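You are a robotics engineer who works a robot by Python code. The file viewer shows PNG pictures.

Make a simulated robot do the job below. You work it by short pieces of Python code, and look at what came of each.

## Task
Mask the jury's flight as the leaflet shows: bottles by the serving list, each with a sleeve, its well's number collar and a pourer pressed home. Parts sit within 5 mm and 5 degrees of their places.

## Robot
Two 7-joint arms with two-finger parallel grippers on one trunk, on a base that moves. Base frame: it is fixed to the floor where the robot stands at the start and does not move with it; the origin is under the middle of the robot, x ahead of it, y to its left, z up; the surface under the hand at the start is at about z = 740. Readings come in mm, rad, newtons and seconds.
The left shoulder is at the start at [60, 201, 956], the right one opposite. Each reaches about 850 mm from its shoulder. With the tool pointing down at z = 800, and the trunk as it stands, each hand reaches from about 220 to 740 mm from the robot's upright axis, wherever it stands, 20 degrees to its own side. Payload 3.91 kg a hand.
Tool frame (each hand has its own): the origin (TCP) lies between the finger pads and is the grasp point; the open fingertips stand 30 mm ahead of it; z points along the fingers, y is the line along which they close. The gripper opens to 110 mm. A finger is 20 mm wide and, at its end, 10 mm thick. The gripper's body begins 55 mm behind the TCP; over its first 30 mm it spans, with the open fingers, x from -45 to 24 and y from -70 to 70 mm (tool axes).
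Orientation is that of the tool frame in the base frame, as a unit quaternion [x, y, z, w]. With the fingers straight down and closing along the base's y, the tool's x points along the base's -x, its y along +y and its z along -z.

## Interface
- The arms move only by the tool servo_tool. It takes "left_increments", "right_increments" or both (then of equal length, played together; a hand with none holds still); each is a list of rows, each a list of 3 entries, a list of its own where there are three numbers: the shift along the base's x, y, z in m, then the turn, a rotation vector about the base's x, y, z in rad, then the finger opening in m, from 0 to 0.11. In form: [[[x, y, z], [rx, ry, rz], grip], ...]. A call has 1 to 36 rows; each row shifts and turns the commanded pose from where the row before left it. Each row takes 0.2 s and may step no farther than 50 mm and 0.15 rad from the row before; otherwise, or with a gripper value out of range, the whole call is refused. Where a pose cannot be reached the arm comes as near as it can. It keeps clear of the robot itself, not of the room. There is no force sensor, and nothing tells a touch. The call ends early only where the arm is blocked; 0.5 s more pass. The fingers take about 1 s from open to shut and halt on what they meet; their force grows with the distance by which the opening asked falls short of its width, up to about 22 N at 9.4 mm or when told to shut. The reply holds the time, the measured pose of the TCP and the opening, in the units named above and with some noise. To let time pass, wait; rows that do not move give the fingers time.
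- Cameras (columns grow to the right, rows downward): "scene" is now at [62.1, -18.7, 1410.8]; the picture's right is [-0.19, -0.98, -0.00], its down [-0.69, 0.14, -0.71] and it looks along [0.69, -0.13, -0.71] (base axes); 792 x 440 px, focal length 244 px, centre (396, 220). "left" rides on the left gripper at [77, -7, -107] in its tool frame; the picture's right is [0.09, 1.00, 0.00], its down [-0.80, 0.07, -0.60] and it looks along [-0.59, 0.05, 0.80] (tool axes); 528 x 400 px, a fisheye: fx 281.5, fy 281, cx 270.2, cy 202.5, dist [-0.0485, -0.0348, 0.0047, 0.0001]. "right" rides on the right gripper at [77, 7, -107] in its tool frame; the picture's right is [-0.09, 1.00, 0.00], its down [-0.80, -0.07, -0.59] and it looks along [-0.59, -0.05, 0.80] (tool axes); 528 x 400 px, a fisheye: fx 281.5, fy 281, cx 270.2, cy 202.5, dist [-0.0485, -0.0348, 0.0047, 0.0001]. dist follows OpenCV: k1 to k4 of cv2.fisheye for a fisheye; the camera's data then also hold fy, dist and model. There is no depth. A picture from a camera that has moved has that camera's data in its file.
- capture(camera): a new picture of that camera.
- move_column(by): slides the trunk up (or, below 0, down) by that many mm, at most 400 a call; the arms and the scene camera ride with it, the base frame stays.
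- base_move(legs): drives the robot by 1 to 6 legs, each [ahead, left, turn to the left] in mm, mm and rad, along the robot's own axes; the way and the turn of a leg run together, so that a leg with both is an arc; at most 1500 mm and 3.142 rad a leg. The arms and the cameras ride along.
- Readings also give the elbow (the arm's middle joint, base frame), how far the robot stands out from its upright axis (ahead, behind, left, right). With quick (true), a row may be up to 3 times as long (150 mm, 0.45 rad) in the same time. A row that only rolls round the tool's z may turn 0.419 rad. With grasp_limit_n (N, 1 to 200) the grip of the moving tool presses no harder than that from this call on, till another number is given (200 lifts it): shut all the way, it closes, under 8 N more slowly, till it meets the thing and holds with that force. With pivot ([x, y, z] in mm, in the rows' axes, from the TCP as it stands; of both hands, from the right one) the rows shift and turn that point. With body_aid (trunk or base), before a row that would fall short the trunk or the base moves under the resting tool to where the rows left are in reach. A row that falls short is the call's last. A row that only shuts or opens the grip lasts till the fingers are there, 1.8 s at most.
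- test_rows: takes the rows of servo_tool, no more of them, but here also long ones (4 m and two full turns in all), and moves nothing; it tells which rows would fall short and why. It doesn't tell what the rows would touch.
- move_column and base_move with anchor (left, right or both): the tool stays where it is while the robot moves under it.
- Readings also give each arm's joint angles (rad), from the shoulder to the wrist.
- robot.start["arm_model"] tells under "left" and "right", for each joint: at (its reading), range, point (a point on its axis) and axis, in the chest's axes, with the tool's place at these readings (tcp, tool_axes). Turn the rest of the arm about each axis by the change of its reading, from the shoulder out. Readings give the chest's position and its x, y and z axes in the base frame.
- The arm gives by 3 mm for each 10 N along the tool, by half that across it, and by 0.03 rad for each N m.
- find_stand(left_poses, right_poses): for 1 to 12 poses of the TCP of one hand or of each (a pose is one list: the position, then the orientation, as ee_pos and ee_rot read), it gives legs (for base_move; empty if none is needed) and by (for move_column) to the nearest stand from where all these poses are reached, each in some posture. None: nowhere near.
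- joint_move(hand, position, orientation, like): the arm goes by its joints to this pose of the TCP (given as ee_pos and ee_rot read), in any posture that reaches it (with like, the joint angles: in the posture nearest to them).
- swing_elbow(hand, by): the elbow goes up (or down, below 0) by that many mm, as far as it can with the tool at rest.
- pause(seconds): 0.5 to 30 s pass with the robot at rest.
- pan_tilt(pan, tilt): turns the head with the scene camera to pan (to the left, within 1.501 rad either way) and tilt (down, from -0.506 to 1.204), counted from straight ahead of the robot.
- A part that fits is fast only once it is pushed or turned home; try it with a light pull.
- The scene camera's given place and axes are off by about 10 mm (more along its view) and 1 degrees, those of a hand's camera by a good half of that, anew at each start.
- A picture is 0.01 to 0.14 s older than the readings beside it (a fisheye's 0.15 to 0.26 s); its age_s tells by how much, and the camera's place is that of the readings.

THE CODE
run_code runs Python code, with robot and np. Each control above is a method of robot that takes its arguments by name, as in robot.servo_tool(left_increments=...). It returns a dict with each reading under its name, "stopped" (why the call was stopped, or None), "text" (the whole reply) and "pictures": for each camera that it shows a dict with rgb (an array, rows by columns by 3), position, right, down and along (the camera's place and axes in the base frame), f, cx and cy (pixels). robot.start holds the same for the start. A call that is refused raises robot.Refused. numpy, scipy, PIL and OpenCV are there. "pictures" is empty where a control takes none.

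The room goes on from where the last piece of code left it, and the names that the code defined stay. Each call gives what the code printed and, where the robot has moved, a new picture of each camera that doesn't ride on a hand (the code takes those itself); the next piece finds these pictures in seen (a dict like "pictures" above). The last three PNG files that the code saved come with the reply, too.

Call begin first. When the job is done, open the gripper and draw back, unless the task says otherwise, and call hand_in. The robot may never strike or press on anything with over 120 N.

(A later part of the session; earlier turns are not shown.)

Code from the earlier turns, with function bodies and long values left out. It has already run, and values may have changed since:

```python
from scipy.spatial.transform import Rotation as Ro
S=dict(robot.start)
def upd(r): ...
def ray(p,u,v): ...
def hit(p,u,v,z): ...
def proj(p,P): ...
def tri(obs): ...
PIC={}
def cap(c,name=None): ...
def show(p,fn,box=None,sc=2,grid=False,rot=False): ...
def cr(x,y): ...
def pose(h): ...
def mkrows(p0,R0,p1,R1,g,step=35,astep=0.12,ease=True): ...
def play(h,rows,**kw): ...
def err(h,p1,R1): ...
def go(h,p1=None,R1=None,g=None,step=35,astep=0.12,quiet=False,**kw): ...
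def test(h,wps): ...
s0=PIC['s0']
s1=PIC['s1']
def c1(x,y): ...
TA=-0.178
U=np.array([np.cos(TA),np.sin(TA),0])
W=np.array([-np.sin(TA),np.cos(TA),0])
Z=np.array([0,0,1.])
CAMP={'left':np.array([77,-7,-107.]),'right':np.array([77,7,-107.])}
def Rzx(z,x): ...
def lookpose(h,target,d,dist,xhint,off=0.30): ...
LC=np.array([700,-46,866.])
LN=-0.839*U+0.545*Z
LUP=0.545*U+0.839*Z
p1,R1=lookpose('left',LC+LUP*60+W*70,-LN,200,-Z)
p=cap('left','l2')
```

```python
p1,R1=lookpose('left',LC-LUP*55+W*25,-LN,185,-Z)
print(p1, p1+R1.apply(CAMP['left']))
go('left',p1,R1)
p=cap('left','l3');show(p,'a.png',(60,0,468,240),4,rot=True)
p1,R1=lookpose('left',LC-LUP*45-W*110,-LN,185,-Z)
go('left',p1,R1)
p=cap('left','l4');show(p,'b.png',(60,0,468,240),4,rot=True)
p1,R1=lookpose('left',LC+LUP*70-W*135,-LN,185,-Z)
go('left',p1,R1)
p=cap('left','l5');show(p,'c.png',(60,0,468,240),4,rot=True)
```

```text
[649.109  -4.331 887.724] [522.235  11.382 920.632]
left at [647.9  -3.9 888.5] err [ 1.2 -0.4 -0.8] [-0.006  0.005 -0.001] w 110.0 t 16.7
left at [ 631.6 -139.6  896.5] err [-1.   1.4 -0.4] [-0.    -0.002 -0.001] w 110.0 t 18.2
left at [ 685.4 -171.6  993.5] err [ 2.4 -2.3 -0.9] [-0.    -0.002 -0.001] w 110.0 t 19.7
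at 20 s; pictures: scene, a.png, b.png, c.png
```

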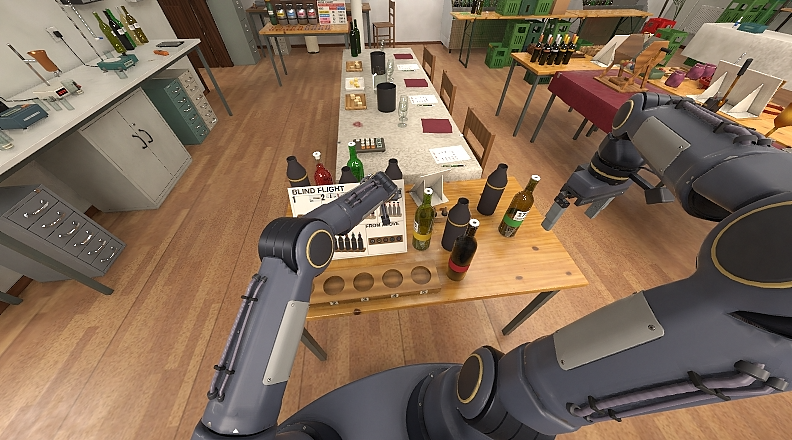

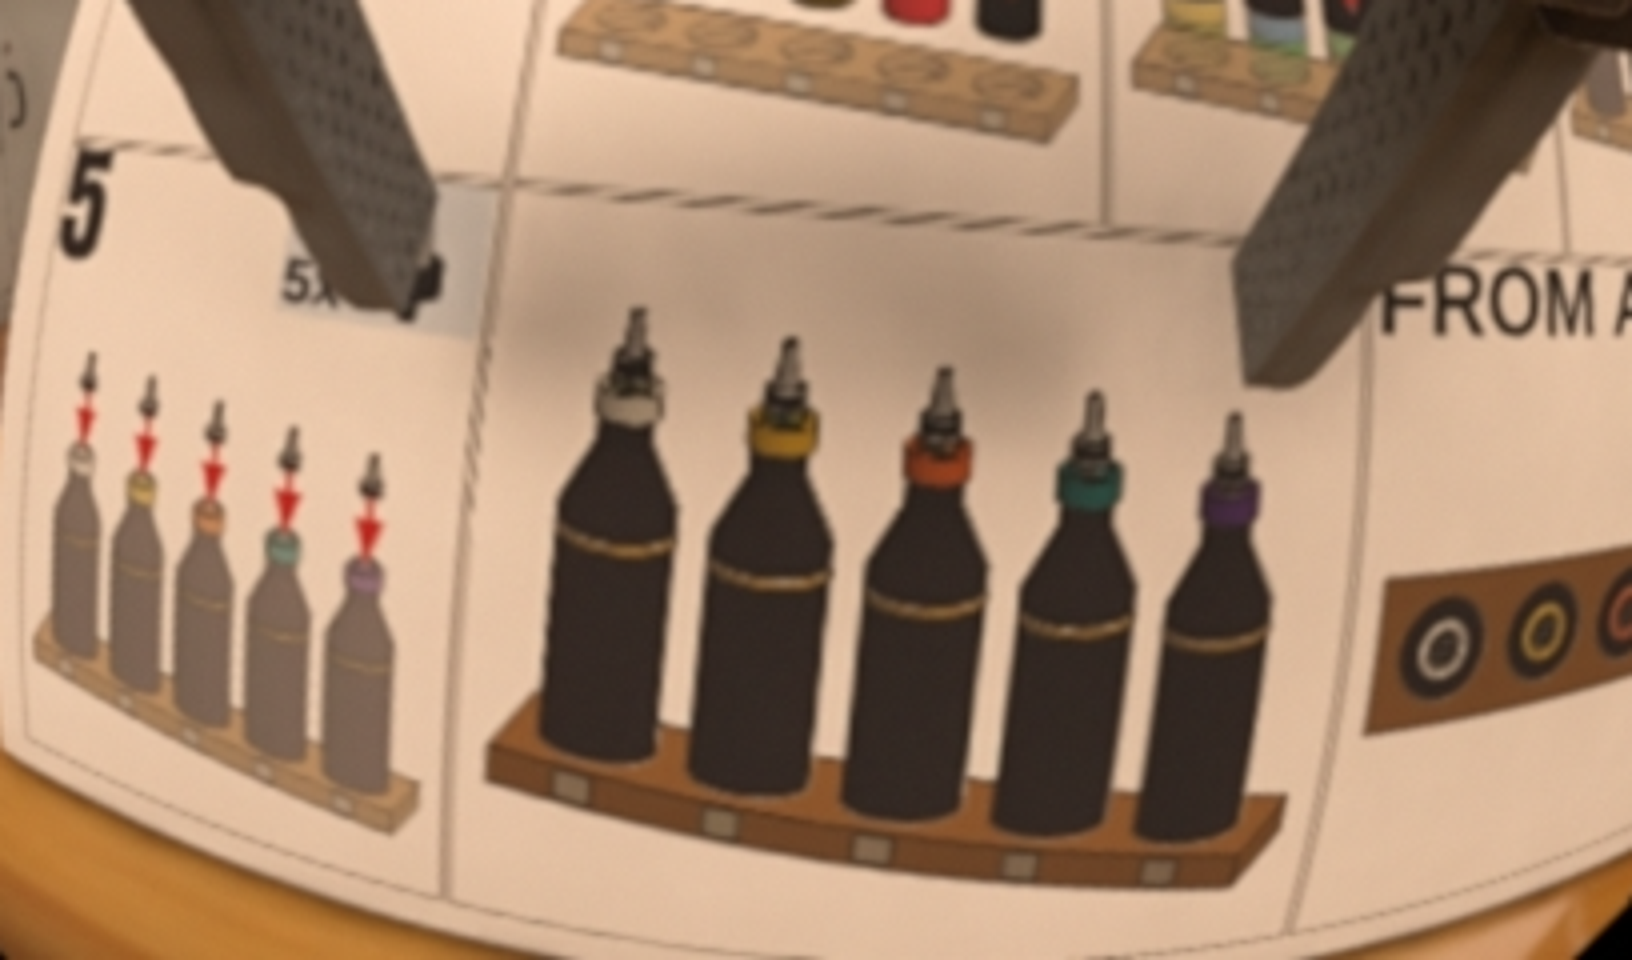

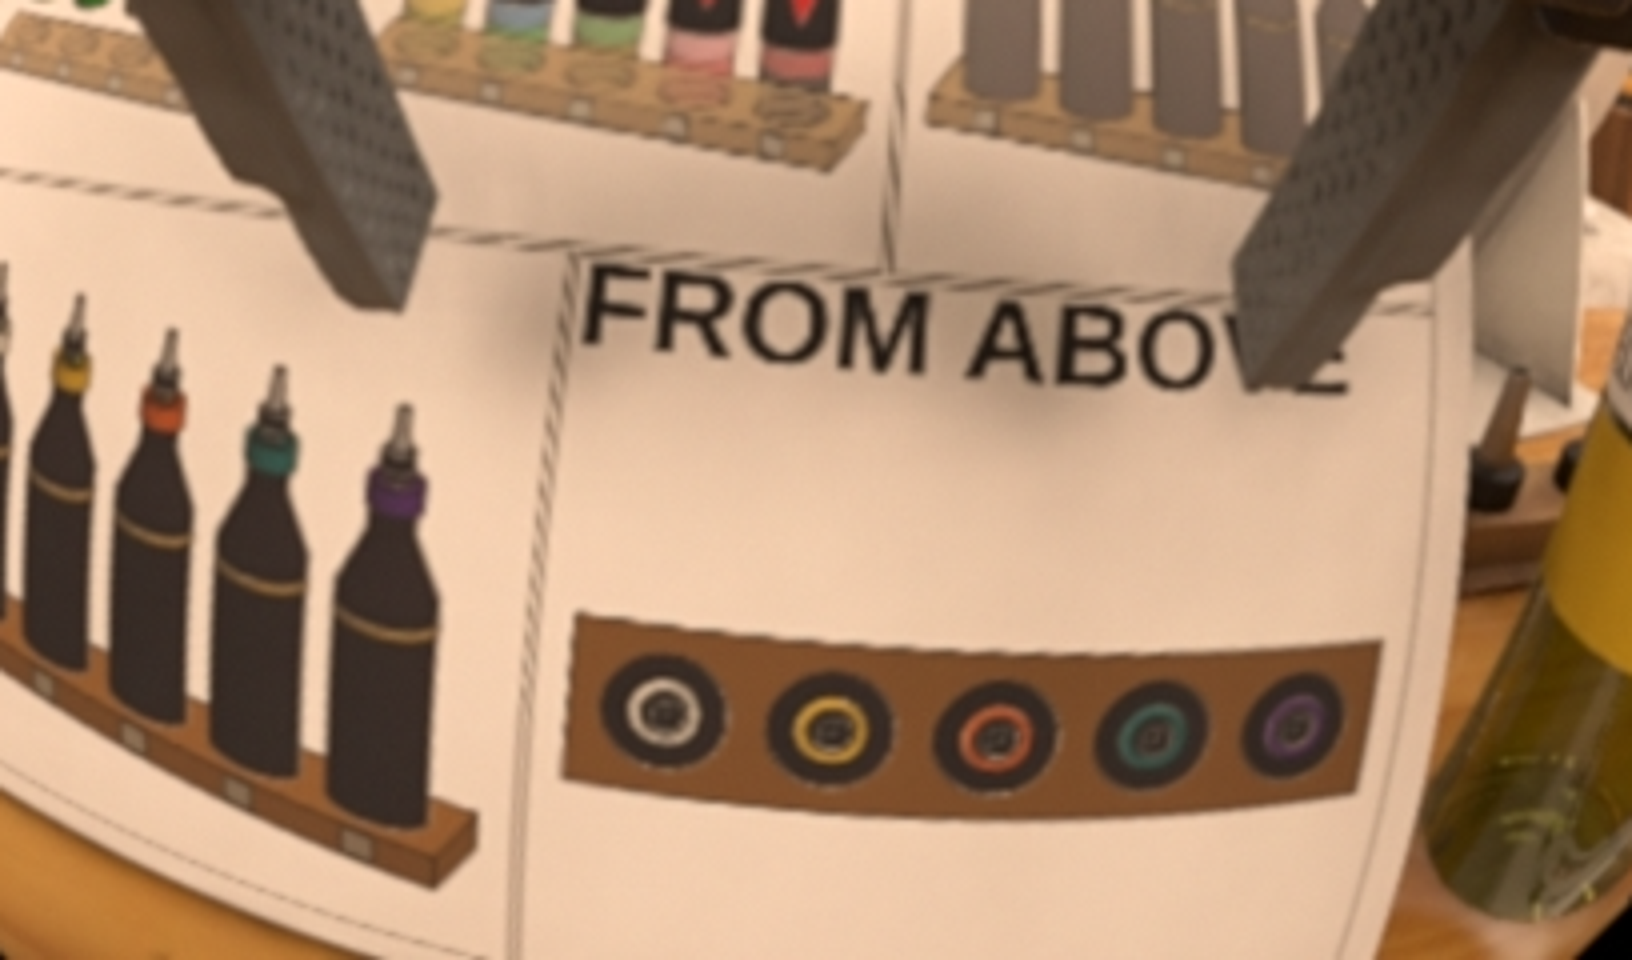

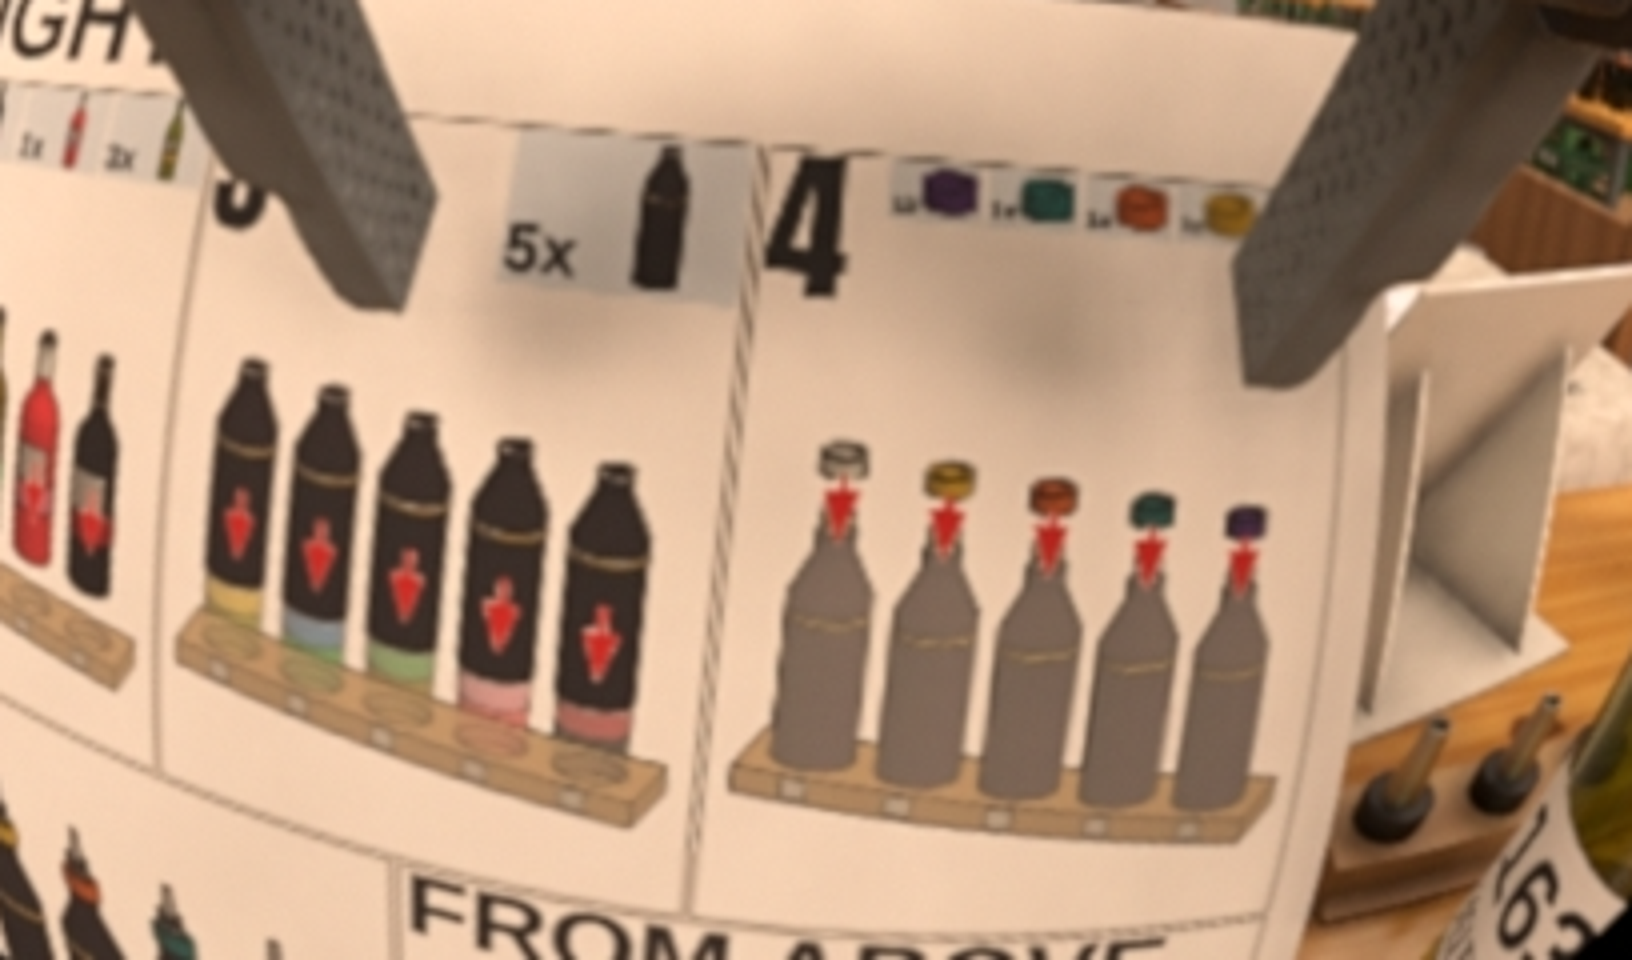

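```python
RD=Ro.from_quat([0,1,0,0])
def Rdown(yaw=0,pitch=0):
    # pitch>0: fingers swing forward from straight down ; camera on robot side
    return Ro.from_rotvec([0,0,yaw])*Ro.from_rotvec([0,-pitch,0])*RD
go('left',pose('left')[0]+[-60,40,190])
test('left',[([740,20,1200],Rdown(TA,0.2)),([720,-220,1200],Rdown(TA-0.3,0.2))])
```

```text
left at [ 625.1 -131.3 1181.8] err [ 0.3 -0.3  1.7] [ 0.002 -0.     0.001] w 110.0 t 21.5
left hand would fall short: row 1, 2 (row 1: joint 4 at its end (1 is at the shoulder); short by 71.0 mm and 0.192 rad; no clear posture reaches the last pose from here; it does with the base 300.0 mm ahead and 0.0 to the left; with body_aid the robot looks for a place from which the rows are in reach)
at 21 s; pictures: scene
```

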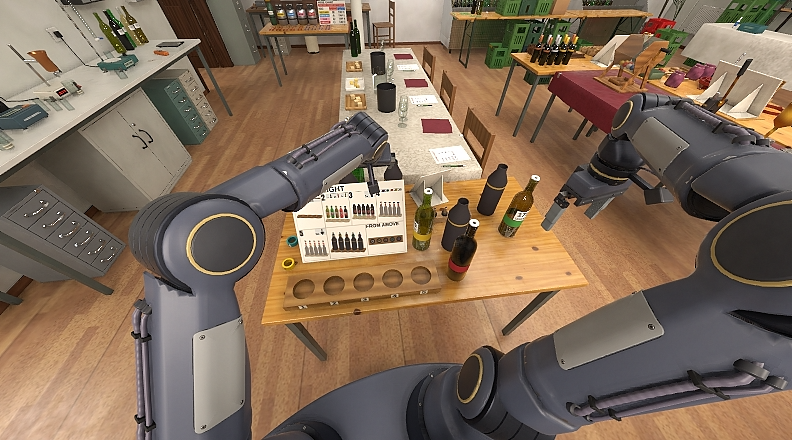

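```python
AM=robot.start['arm_model']
def fk_chest(h,q,full=False):
    m=AM[h];R=np.eye(3);t=np.zeros(3);pts=[];axs=[]
    for i in range(7):
        a=np.array(m['axis'][i]);a=a/np.linalg.norm(a);p=np.array(m['point'][i])
        pts.append(R@p+t);axs.append(R@a)
        Ri=Ro.from_rotvec(a*(q[i]-m['at'][i])).as_matrix()
        t=R@(p-Ri@p)+t;R=R@Ri
    T=R@np.array(m['tool_axes']).T
    P=R@np.array(m['tcp'])+t
    return (P,T,np.array(pts),np.array(axs)) if full else (P,T)
def chest(): return np.array(S['chest position']),np.array(S['chest axes']).T
def fk(h,q=None,ch=None):
    if q is None:q=S[h+'_joint angles']
    c,C=ch or chest();P,T,pts,ax=fk_chest(h,q,True)
    return C@P+c,C@T,pts@C.T+c
for h in ['left','right']:
    P,T,pts=fk(h);print(P,pose(h)[0],(Ro.from_matrix(T)*pose(h)[1].inv()).as_rotvec());print(pts)
go('left',[560,100,1200],Rdown(TA,0.3))
p=cap('left','l6');show(p,'a.png',None,2,rot=True)
go('right',None,Rdown(-0.9,-0.5))
p=cap('right','r1');show(p,'b.png',None,2,grid=20)
print(S['stands out'])
```

```text
[ 624.736 -130.638 1185.166] [ 625.1 -131.3 1181.8] [ 0.    -0.002 -0.002]
[[  61.243  144.611  986.105]
 [  61.302  199.701 1137.283]
 [ 126.327  173.723 1210.673]
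 [ 278.104  113.162 1381.765]
 [ 347.677   42.751 1369.234]
 [ 495.609 -107.021 1342.626]
 [ 539.72  -115.02  1288.865]]
[ 294.712 -508.307 1209.516] [ 295.7 -508.  1208.1] [-0.001 -0.001  0.   ]
[[  61.244 -147.789  985.896]
 [  61.299 -203.1   1137.019]
 [  59.298 -236.288 1232.828]
 [  54.653 -313.959 1456.348]
 [ 131.601 -376.164 1442.954]
 [ 294.978 -508.487 1414.517]
 [ 294.885 -508.457 1344.516]]
left at [ 560.9  100.3 1201.7] err [-0.9 -0.3 -1.7] [0.005 0.002 0.007] w 110.0 t 23.4
right at [ 294.9 -507.  1209.6] err [ 0.4 -0.5 -1.2] [ 0.002 -0.001 -0.004] w 110.0 t 26.4
[592.0, 287.0, 334.0, 646.0]
at 26 s; pictures: scene, a.png, b.png
```

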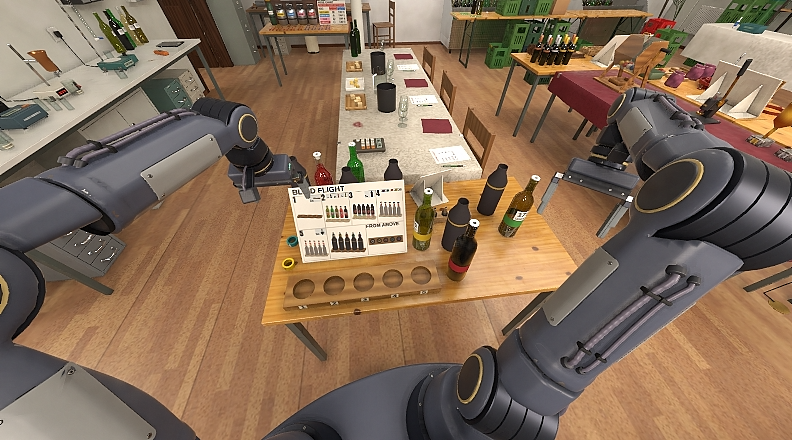

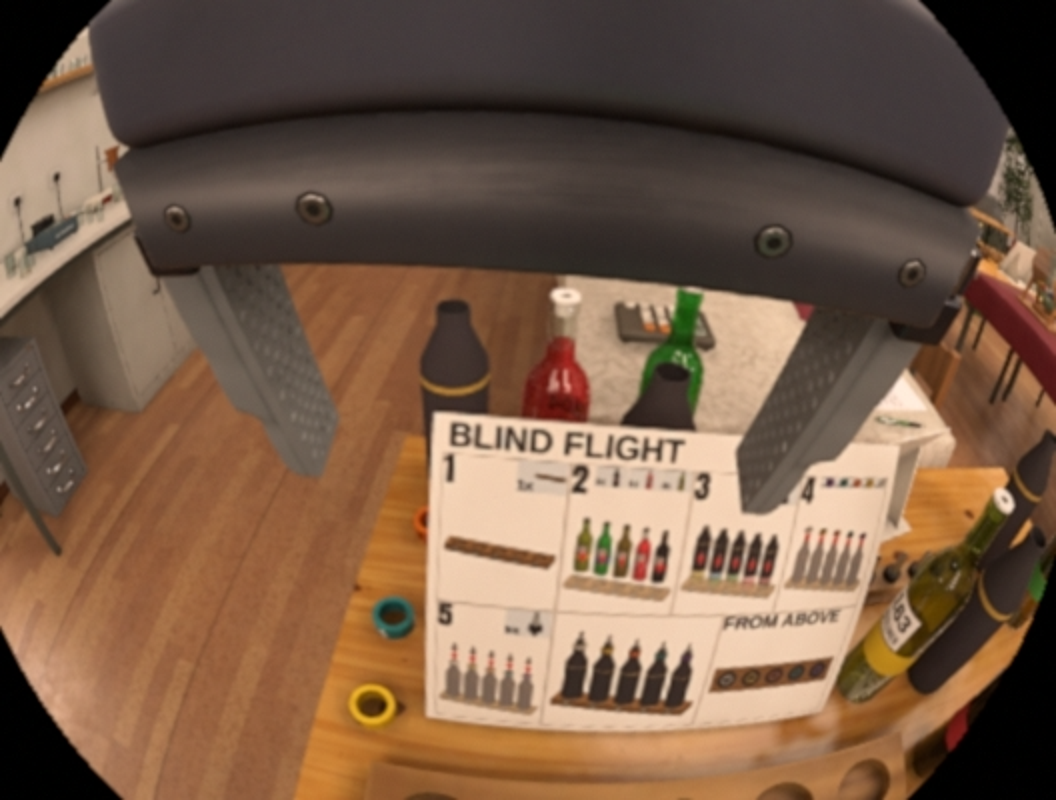

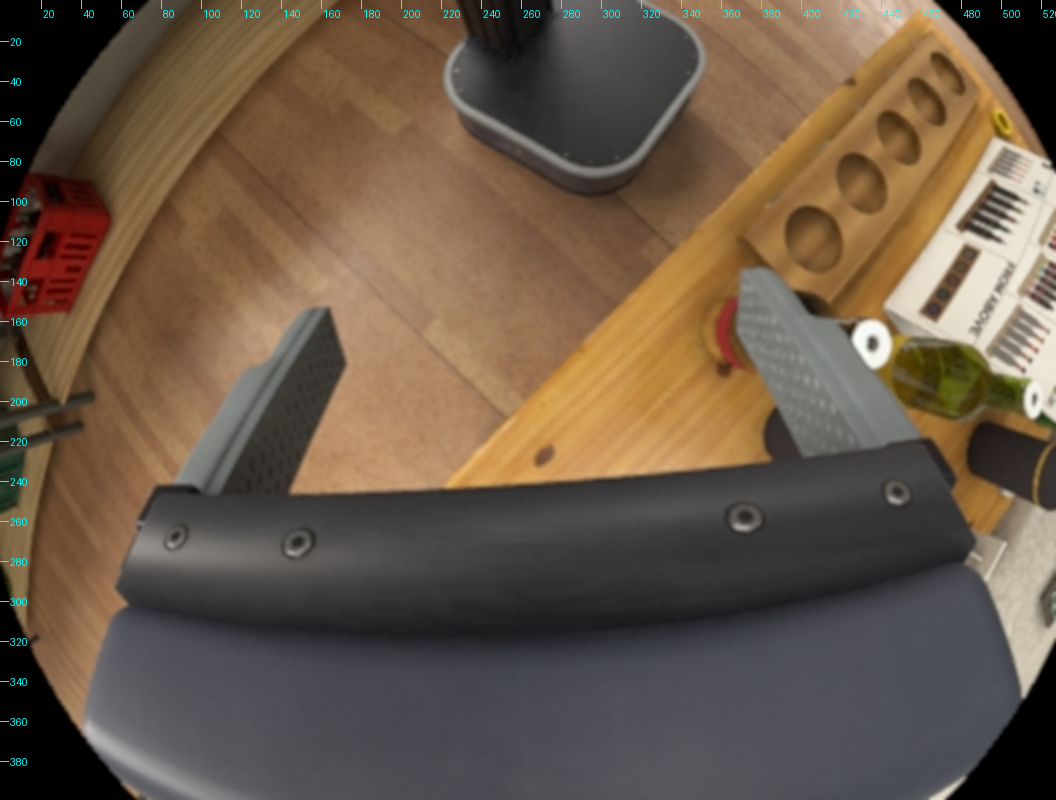

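```python
p=PIC['r1']
for uv in [(351,30),(300,86),(222,38),(255,33),(320,78)]: print(hit(p,*uv,280))
r=test('right',[([230,-500,1100],Rdown(-1.0,-1.05))])
```

```text
[203.341 164.081 280.   ]
[ 175.914 -197.688  280.   ]
[-215.307 -181.719  280.   ]
[-109.753  -92.683  280.   ]
[ 220.465 -122.205  280.   ]
right hand would fall short: row 1 (row 1: joint 6 at its end (1 is at the shoulder); short by 60.0 mm and 0.279 rad; no clear posture reaches the last pose from here; it does with the base 100.0 mm ahead and 0.0 to the left; it does with the tool turned by [-0.105, -0.175, -0.157] rad about the base axes; with body_aid the robot looks for a place from which the rows are in reach)
at 26 s; pictures: scene
```

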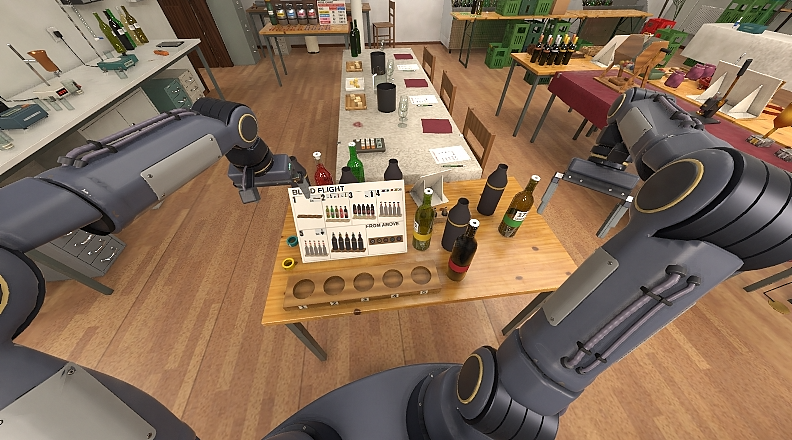

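```python
from scipy.optimize import least_squares
RNG={h:np.array(AM[h]['range']) for h in AM}
def ik(h,P,R,q0=None,ch=None,margin=0.05,iters=80):
    c,C=ch or chest();Pt=C.T@(np.asarray(P,float)-c);Tt=C.T@R.as_matrix()
    q=np.array(S[h+'_joint angles'] if q0 is None else q0,float)
    lo=RNG[h][:,0]+margin;hi=RNG[h][:,1]-margin;q=np.clip(q,lo,hi)
    for it in range(iters):
        p,T,pts,ax=fk_chest(h,q,True)
        e=np.r_[(Pt-p)/300,Ro.from_matrix(Tt@T.T).as_rotvec()]
        if np.linalg.norm(e)<1e-3:break
        J=np.r_[np.cross(ax,p-pts).T/300,ax.T]
        free=np.ones(7,bool)
        for k in range(3):
            Jf=J*free;dq=Jf.T@np.linalg.solve(Jf@Jf.T+0.003*np.eye(6),e)
            b=((q<=lo+1e-6)&(dq<0))|((q>=hi-1e-6)&(dq>0))
            if not b.any():break
            free&=~b
        dq*=min(1,0.3/max(abs(dq).max(),1e-9));q=np.clip(q+dq,lo,hi)
    return q,np.linalg.norm(e)
R0=pose('right')[1]
for a in [2.0,-2.0]:
    test('right',[(pose('right')[0],R0*Ro.from_rotvec([0,0,a]))])
print(S['right_joint angles'])
```

```text
every row is in reach
every row is in reach
[0.684, 0.271, -0.084, 1.159, -0.164, 1.962, 0.138]
at 26 s; pictures: scene
```

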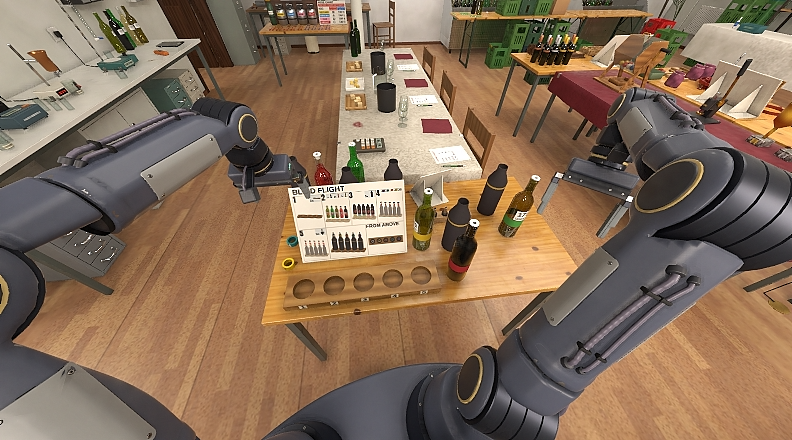

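```python
go('right',None,R0*Ro.from_rotvec([0,0,-2.4]),astep=0.14)
p=cap('right','r2');show(p,'b.png',None,2,grid=20)
```

```text
right at [ 293.8 -506.2 1208.4] err [ 1.1 -0.8  1.2] [-0.005 -0.008  0.002] w 110.0 t 30.8
at 31 s; pictures: scene, b.png
```

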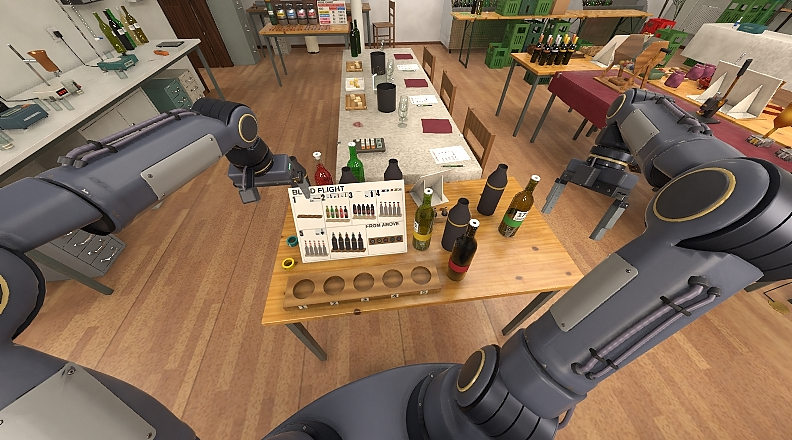

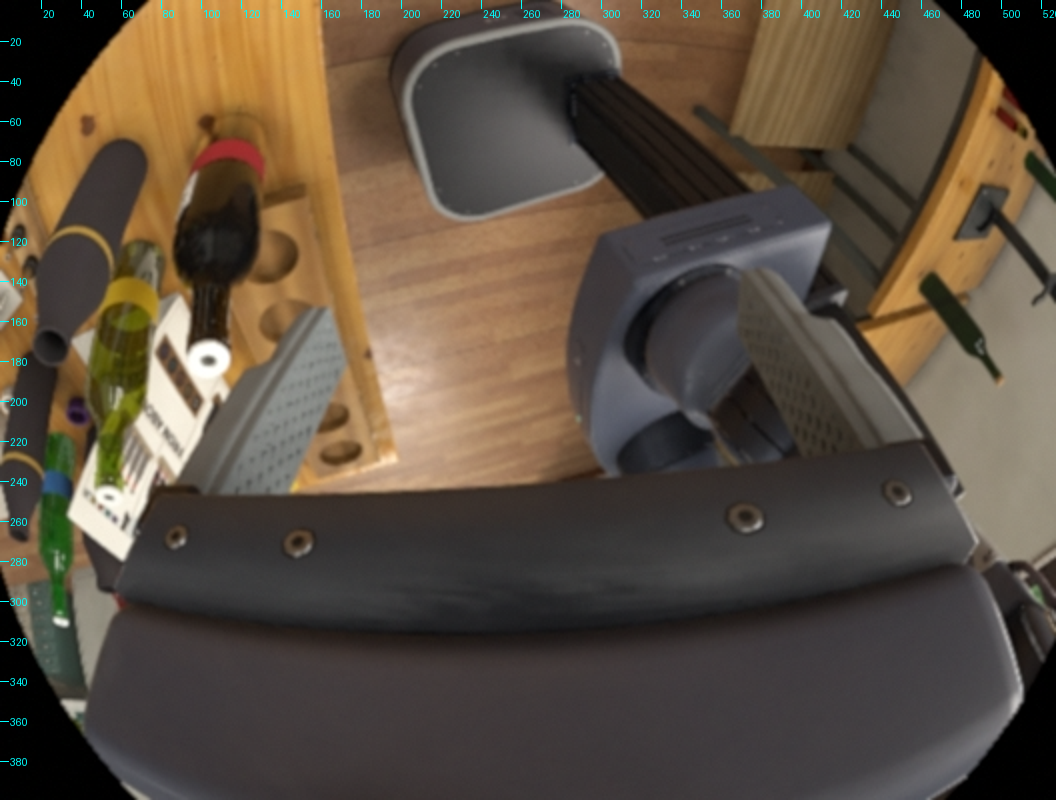

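```python
p=PIC['r2']
def hity(p,u,v,y):
    d=ray(p,u,v); return p['position']+d*(y-p['position'][1])/d[1]
print(p['position'])
for y in(-200,-230,-260): print(y,hity(p,300,118,y),hity(p,396,93,y),hity(p,308,140,y),hity(p,414,112,y))
for y in(0,-50,-100): print(y,hity(p,284,175,y),hity(p,292,205,y))
p=PIC['s1']
for uv in [(330,395),(380,368),(440,362)]:
    print([hit(p,*uv,z) for z in (960,1000)])
print([hit(PIC['s0'],400,393,z-180) for z in (960,1000)])
```

```text
[ 309.4 -617.8 1276.6]
-200 [ 110.596 -200.     849.12 ] [-175.664 -200.     847.125] [ 125.107 -200.     918.313] [-171.532 -200.     927.432]
-230 [ 124.871 -230.     879.815] [-140.834 -230.     877.964] [ 138.34 -230.    944.04] [-136.999 -230.     952.504]
-260 [ 139.146 -260.     910.51 ] [-106.004 -260.     908.802] [ 151.573 -260.     969.766] [-102.466 -260.     977.576]
0 [155.259   0.    839.711] [173.548   0.    936.316]
-50 [167.734 -50.    875.069] [184.542 -50.    963.856]
-100 [ 180.209 -100.     910.428] [ 195.537 -100.     991.396]
[array([154.   ,  87.075, 960.   ]), array([ 147.663,   79.788, 1000.   ])]
[array([170.417, -24.939, 960.   ]), array([ 163.025,  -25.027, 1000.   ])]
[array([ 141.801, -156.806,  960.   ]), array([ 136.248, -148.418, 1000.   ])]
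[array([165.892, -47.32 , 780.   ]), array([159.31 , -45.505, 820.   ])]
at 31 s; pictures: none, as the robot has not moved
```

```python
O=np.array([455,319,0.])
def T(d,l,z=0): return O+d*U+l*W+z*Z
def toT(P): P=np.asarray(P)-O; return np.stack([P@U,P@W,P@Z],-1)
def drive(xy,hd):
    x,y,h=S['robot x, y, heading'];legs=[]
    dh=(hd-h+np.pi)%(2*np.pi)-np.pi
    if abs(dh)>0.01: legs.append([0,0,float(dh)]);h=hd
    d=np.array(xy[:2])-[x,y];a=d@[np.cos(h),np.sin(h)];l=d@[-np.sin(h),np.cos(h)]
    if np.hypot(a,l)>5: legs.append([float(a),float(l),0])
    if legs: r=upd(robot.base_move(legs=legs))
    b=S['robot x, y, heading'];print('base',b,'T',toT([b[0],b[1],0])[:2],'t',S['clock'])
go('right',[294,-480,1230],Rdown(0,0)*Ro.from_rotvec([0,0,-1.2]),astep=0.14)
go('right',[330,-400,1230],Rdown(0,0.2),astep=0.14)
drive(T(-200,-350),TA)
upd(robot.pan_tilt(pan=0,tilt=0.85))
p=cap('scene','s2');show(p,'a.png',(200,90,650,390),3.5,grid=20)
p=cap('left','l7');show(p,'b.png',(0,0,528,280),3,rot=True)
p=cap('right','r3');show(p,'c.png',(0,0,528,280),3,rot=True)
print(toT(pose('left')[0]),toT(pose('right')[0]))
```

```text
right at [ 292.4 -479.4 1230.6] err [ 1.6 -0.6 -0.6] [ 0.001  0.006 -0.005] w 110.0 t 32.3
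right at [ 332.4 -400.3 1231.2] err [-2.4  0.3 -1.2] [-0.001 -0.004  0.006] w 110.0 t 34.7
base [203.3, 6.5, -0.183] T [-192.391 -352.129] t 37.4
[ 369.127 -257.51  1200.   ] [ 135.711 -757.743 1229.8  ]
at 39 s; pictures: scene, a.png, b.png, c.png
```

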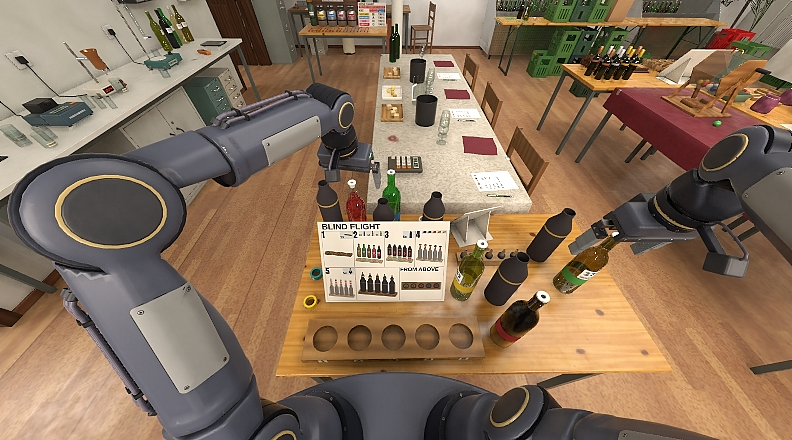

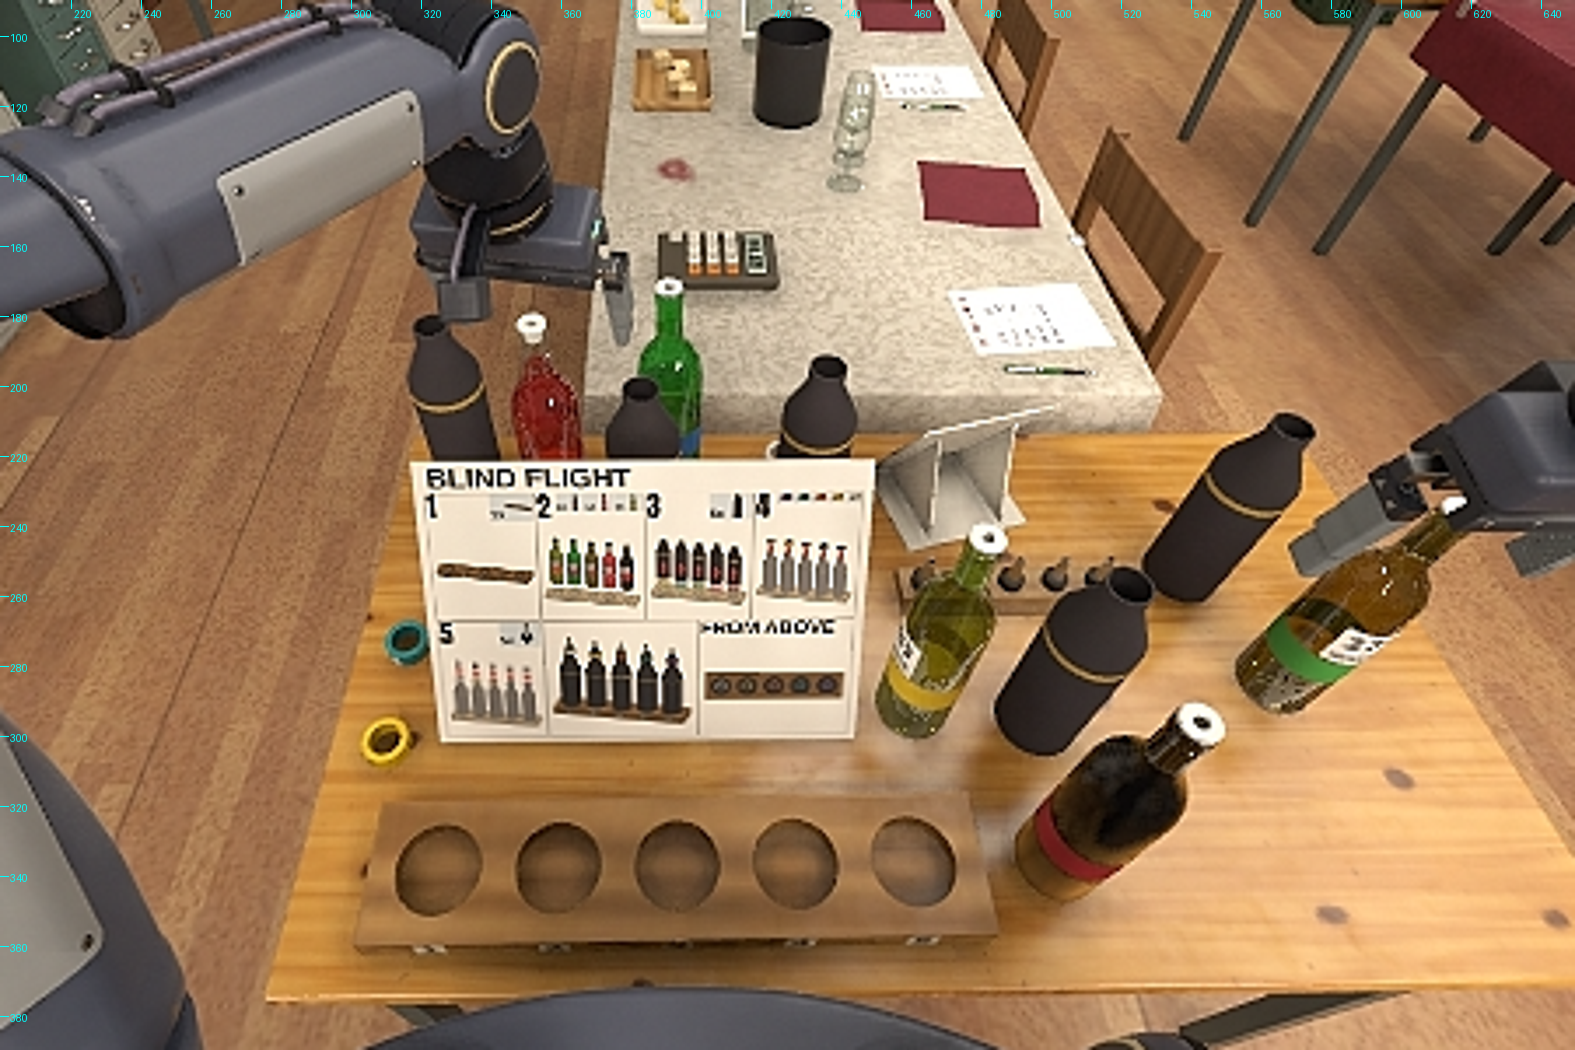

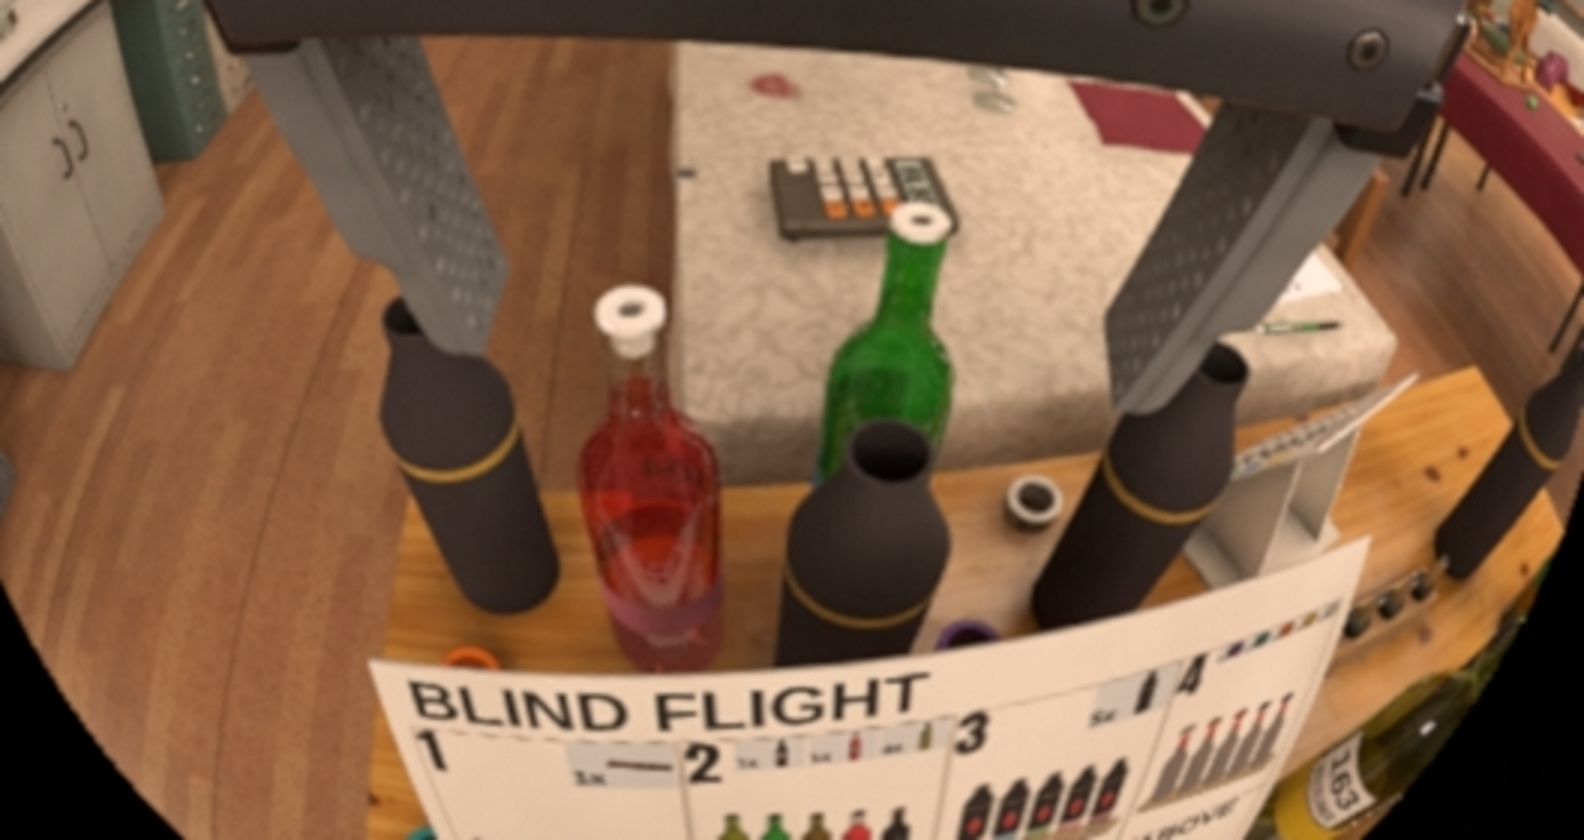

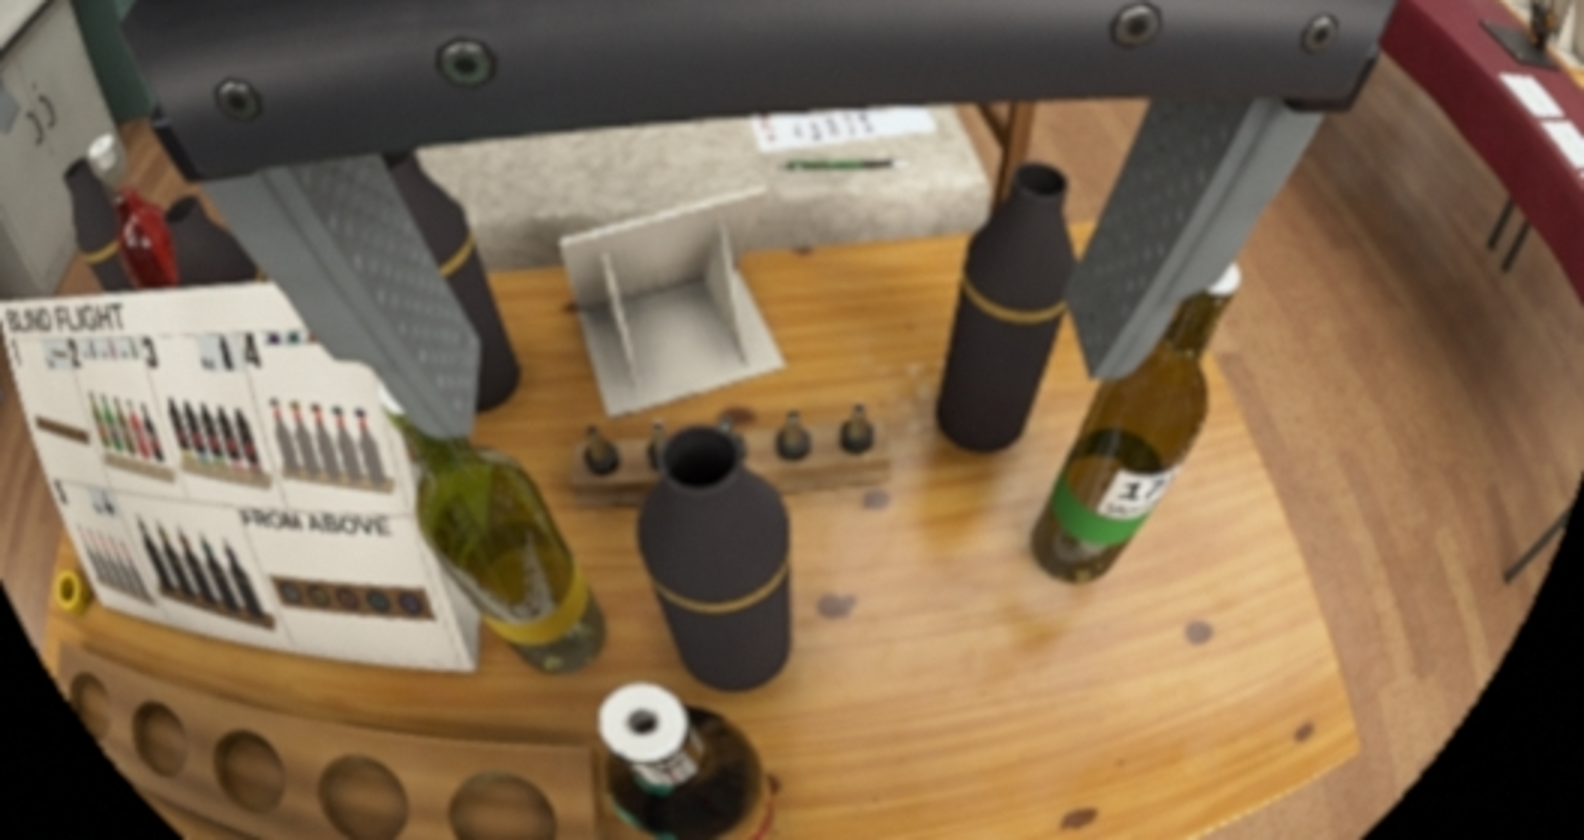

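```python
def rr(x,y,sc=3,box=(0,0,528,280)): # coords in a 180deg-rotated crop
    return box[2]-x/sc-.5, box[3]-y/sc-.5
def c2(x,y): return 200+x/3.5-.5,90+y/3.5-.5
s2=PIC['s2'];l7=PIC['l7'];r3=PIC['r3']
def tT(obs):
    X,e=tri(obs); return np.round(toT(X),1),[tuple(k) for k in e]
print('leg',toT(hit(s0,324,365,0)),toT(hit(s0,537,361,0)))
print('list tr',tT([(s2,*c2(1056,407)),(l7,*rr(1417,375)),(r3,*rr(765,188))]))
print('list tl',tT([(s2,*c2(928,432)),(r3,*rr(560,241))]))
print('list base',toT(hit(r3,*rr(612,414),742)),toT(hit(r3,*rr(785,367),742)),toT(hit(s2,*c2(873,470),742)))
print('rose',tT([(s2,*c2(531,324)),(l7,*rr(630,310))]))
print('green',tT([(s2,*c2(669,287)),(l7,*rr(920,220))]))
print('red',tT([(s2,*c2(1200,724)),(r3,*rr(643,722))]))
print('sl1',tT([(s2,*c2(1131,586)),(r3,*rr(699,458))]))
print('sl2',tT([(s2,*c2(1294,429)),(r3,*rr(1040,182))]))
print('sl4',tT([(s2,*c2(640,390)),(l7,*rr(891,450))]))
print('white',toT(hit(l7,*rr(1034,498),762)),'purple',toT(hit(l7,*rr(968,640),762)),'orange',toT(hit(l7,*rr(470,665),762)))
print('jury',toT(hit(s2,*c2(586,393),750)),toT(hit(s2,*c2(1161,393),750)),toT(hit(s2,*c2(611,0),750)))
```

```text
leg [ 37.441 -36.609   0.   ] [   39.866 -1138.01      0.   ]
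list tr (array([ 523.4, -776. ,  921.4]), [(np.float64(3.2), np.float64(-1.2)), (np.float64(1.8), np.float64(-1.7)), (np.float64(3.0), np.float64(-0.7))])
list tl (array([ 505.1, -624.9,  899.1]), [(np.float64(0.1), np.float64(-0.6)), (np.float64(0.1), np.float64(-1.0))])
list base [ 458.715 -642.18   742.   ] [ 496.078 -793.636  742.   ] [ 580.947 -601.051  742.   ]
rose (array([ 449.2, -224.9, 1107.8]), [(np.float64(0.5), np.float64(-2.2)), (np.float64(1.5), np.float64(-7.4))])
green (array([ 537.5, -342.1, 1075.7]), [(np.float64(-0.1), np.float64(-1.2)), (np.float64(-0.4), np.float64(-3.1))])
red (array([ 111.3, -705.6, 1028.3]), [(np.float64(-0.2), np.float64(-0.5)), (np.float64(-0.4), np.float64(-1.0))])
sl1 (array([ 254.4, -728.5,  979.3]), [(np.float64(-0.1), np.float64(-0.9)), (np.float64(-0.1), np.float64(-1.7))])
sl2 (array([ 438.4, -958.4,  975.7]), [(np.float64(0.8), np.float64(-1.4)), (np.float64(0.8), np.float64(-2.5))])
sl4 (array([ 461.3, -317.2, 1015.7]), [(np.float64(1.0), np.float64(-2.1)), (np.float64(2.5), np.float64(-5.9))])
white [ 602.607 -500.232  762.   ] purple [ 489.839 -417.113  762.   ] orange [491.663 -81.571 762.   ]
jury [ 718.436 -220.139  750.   ] [  710.99  -1021.254   750.   ] [2090.981 -185.645  750.   ]
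at 39 s; pictures: none, as the robot has not moved
```

```python
for uv in [(116,294),(150,210),(193,160),(182,144),(95,283),(231,116),(60,300)]: print(uv,toT(hit(s1,*uv,0)))
print(toT(hit(s1,0,200,750)),toT(hit(s1,200,40,750)))
upd(robot.pan_tilt(pan=1.3,tilt=0.7))
```

```text
(116, 294) [ 612.332 1397.338    0.   ]
(150, 210) [1433.073 1592.955    0.   ]
(193, 160) [2191.604 1532.12     0.   ]
(182, 144) [2549.706 1798.537    0.   ]
(95, 283) [ 718.692 1595.343    0.   ]
(231, 116) [3219.994 1447.427   -0.   ]
(60, 300) [ 612.377 1743.474    0.   ]
[ 758.723 1408.668  750.   ] [3770.059 1633.712  750.   ]
at 40 s; pictures: scene
```

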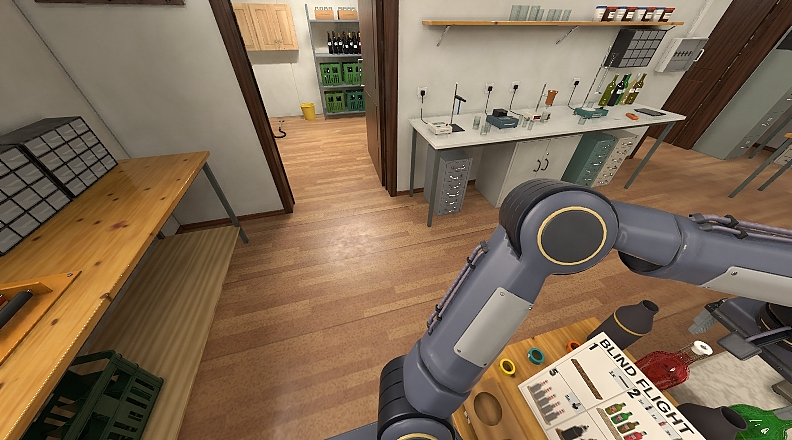

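```python
p=seen['scene']
print(toT(hit(p,246,242,0)),[toT(hit(p,208,152,z)) for z in (800,900)],[toT(hit(p,20,420,z)) for z in (800,900)],toT(hit(p,170,430,200)))
```

```text
[-1090.711  1646.774     0.   ] [array([-1095.034,  1827.228,   800.   ]), array([-982.346, 1565.942,  900.   ])] [array([-1088.871,   149.146,   800.   ]), array([-976.954,   97.804,  900.   ])] [-1092.982   230.427   200.   ]
at 40 s; pictures: none, as the robot has not moved
```

```python
def bT():
    b=S['robot x, y, heading'];return toT([b[0],b[1],0])[:2]
drive(T(-420,-350),TA)
drive(T(-420,500),TA)
drive(T(880,500),TA)
drive(T(880,500),TA-np.pi/2)
upd(robot.pan_tilt(pan=-0.3,tilt=0.8))
p=cap('scene','s3');show(p,'a.png',(300,60,750,360),3.5,grid=20)
print(toT(pose('left')[0]),toT(pose('right')[0]))
```

```text
base [-19.9, 44.5, -0.187] T [-418.793 -354.249] t 42.3
base [130.8, 864.9, -0.205] T [-415.735  479.871] t 46.8
base [1392.3, 676.1, -0.17] T [859.262 517.418] t 53.6
base [1405.1, 655.2, -1.774] T [875.56  499.114] t 58.8
[ 966.97  -66.03 1199.7 ] [ 469.446  176.611 1230.3  ]
at 61 s; pictures: scene, a.png
```

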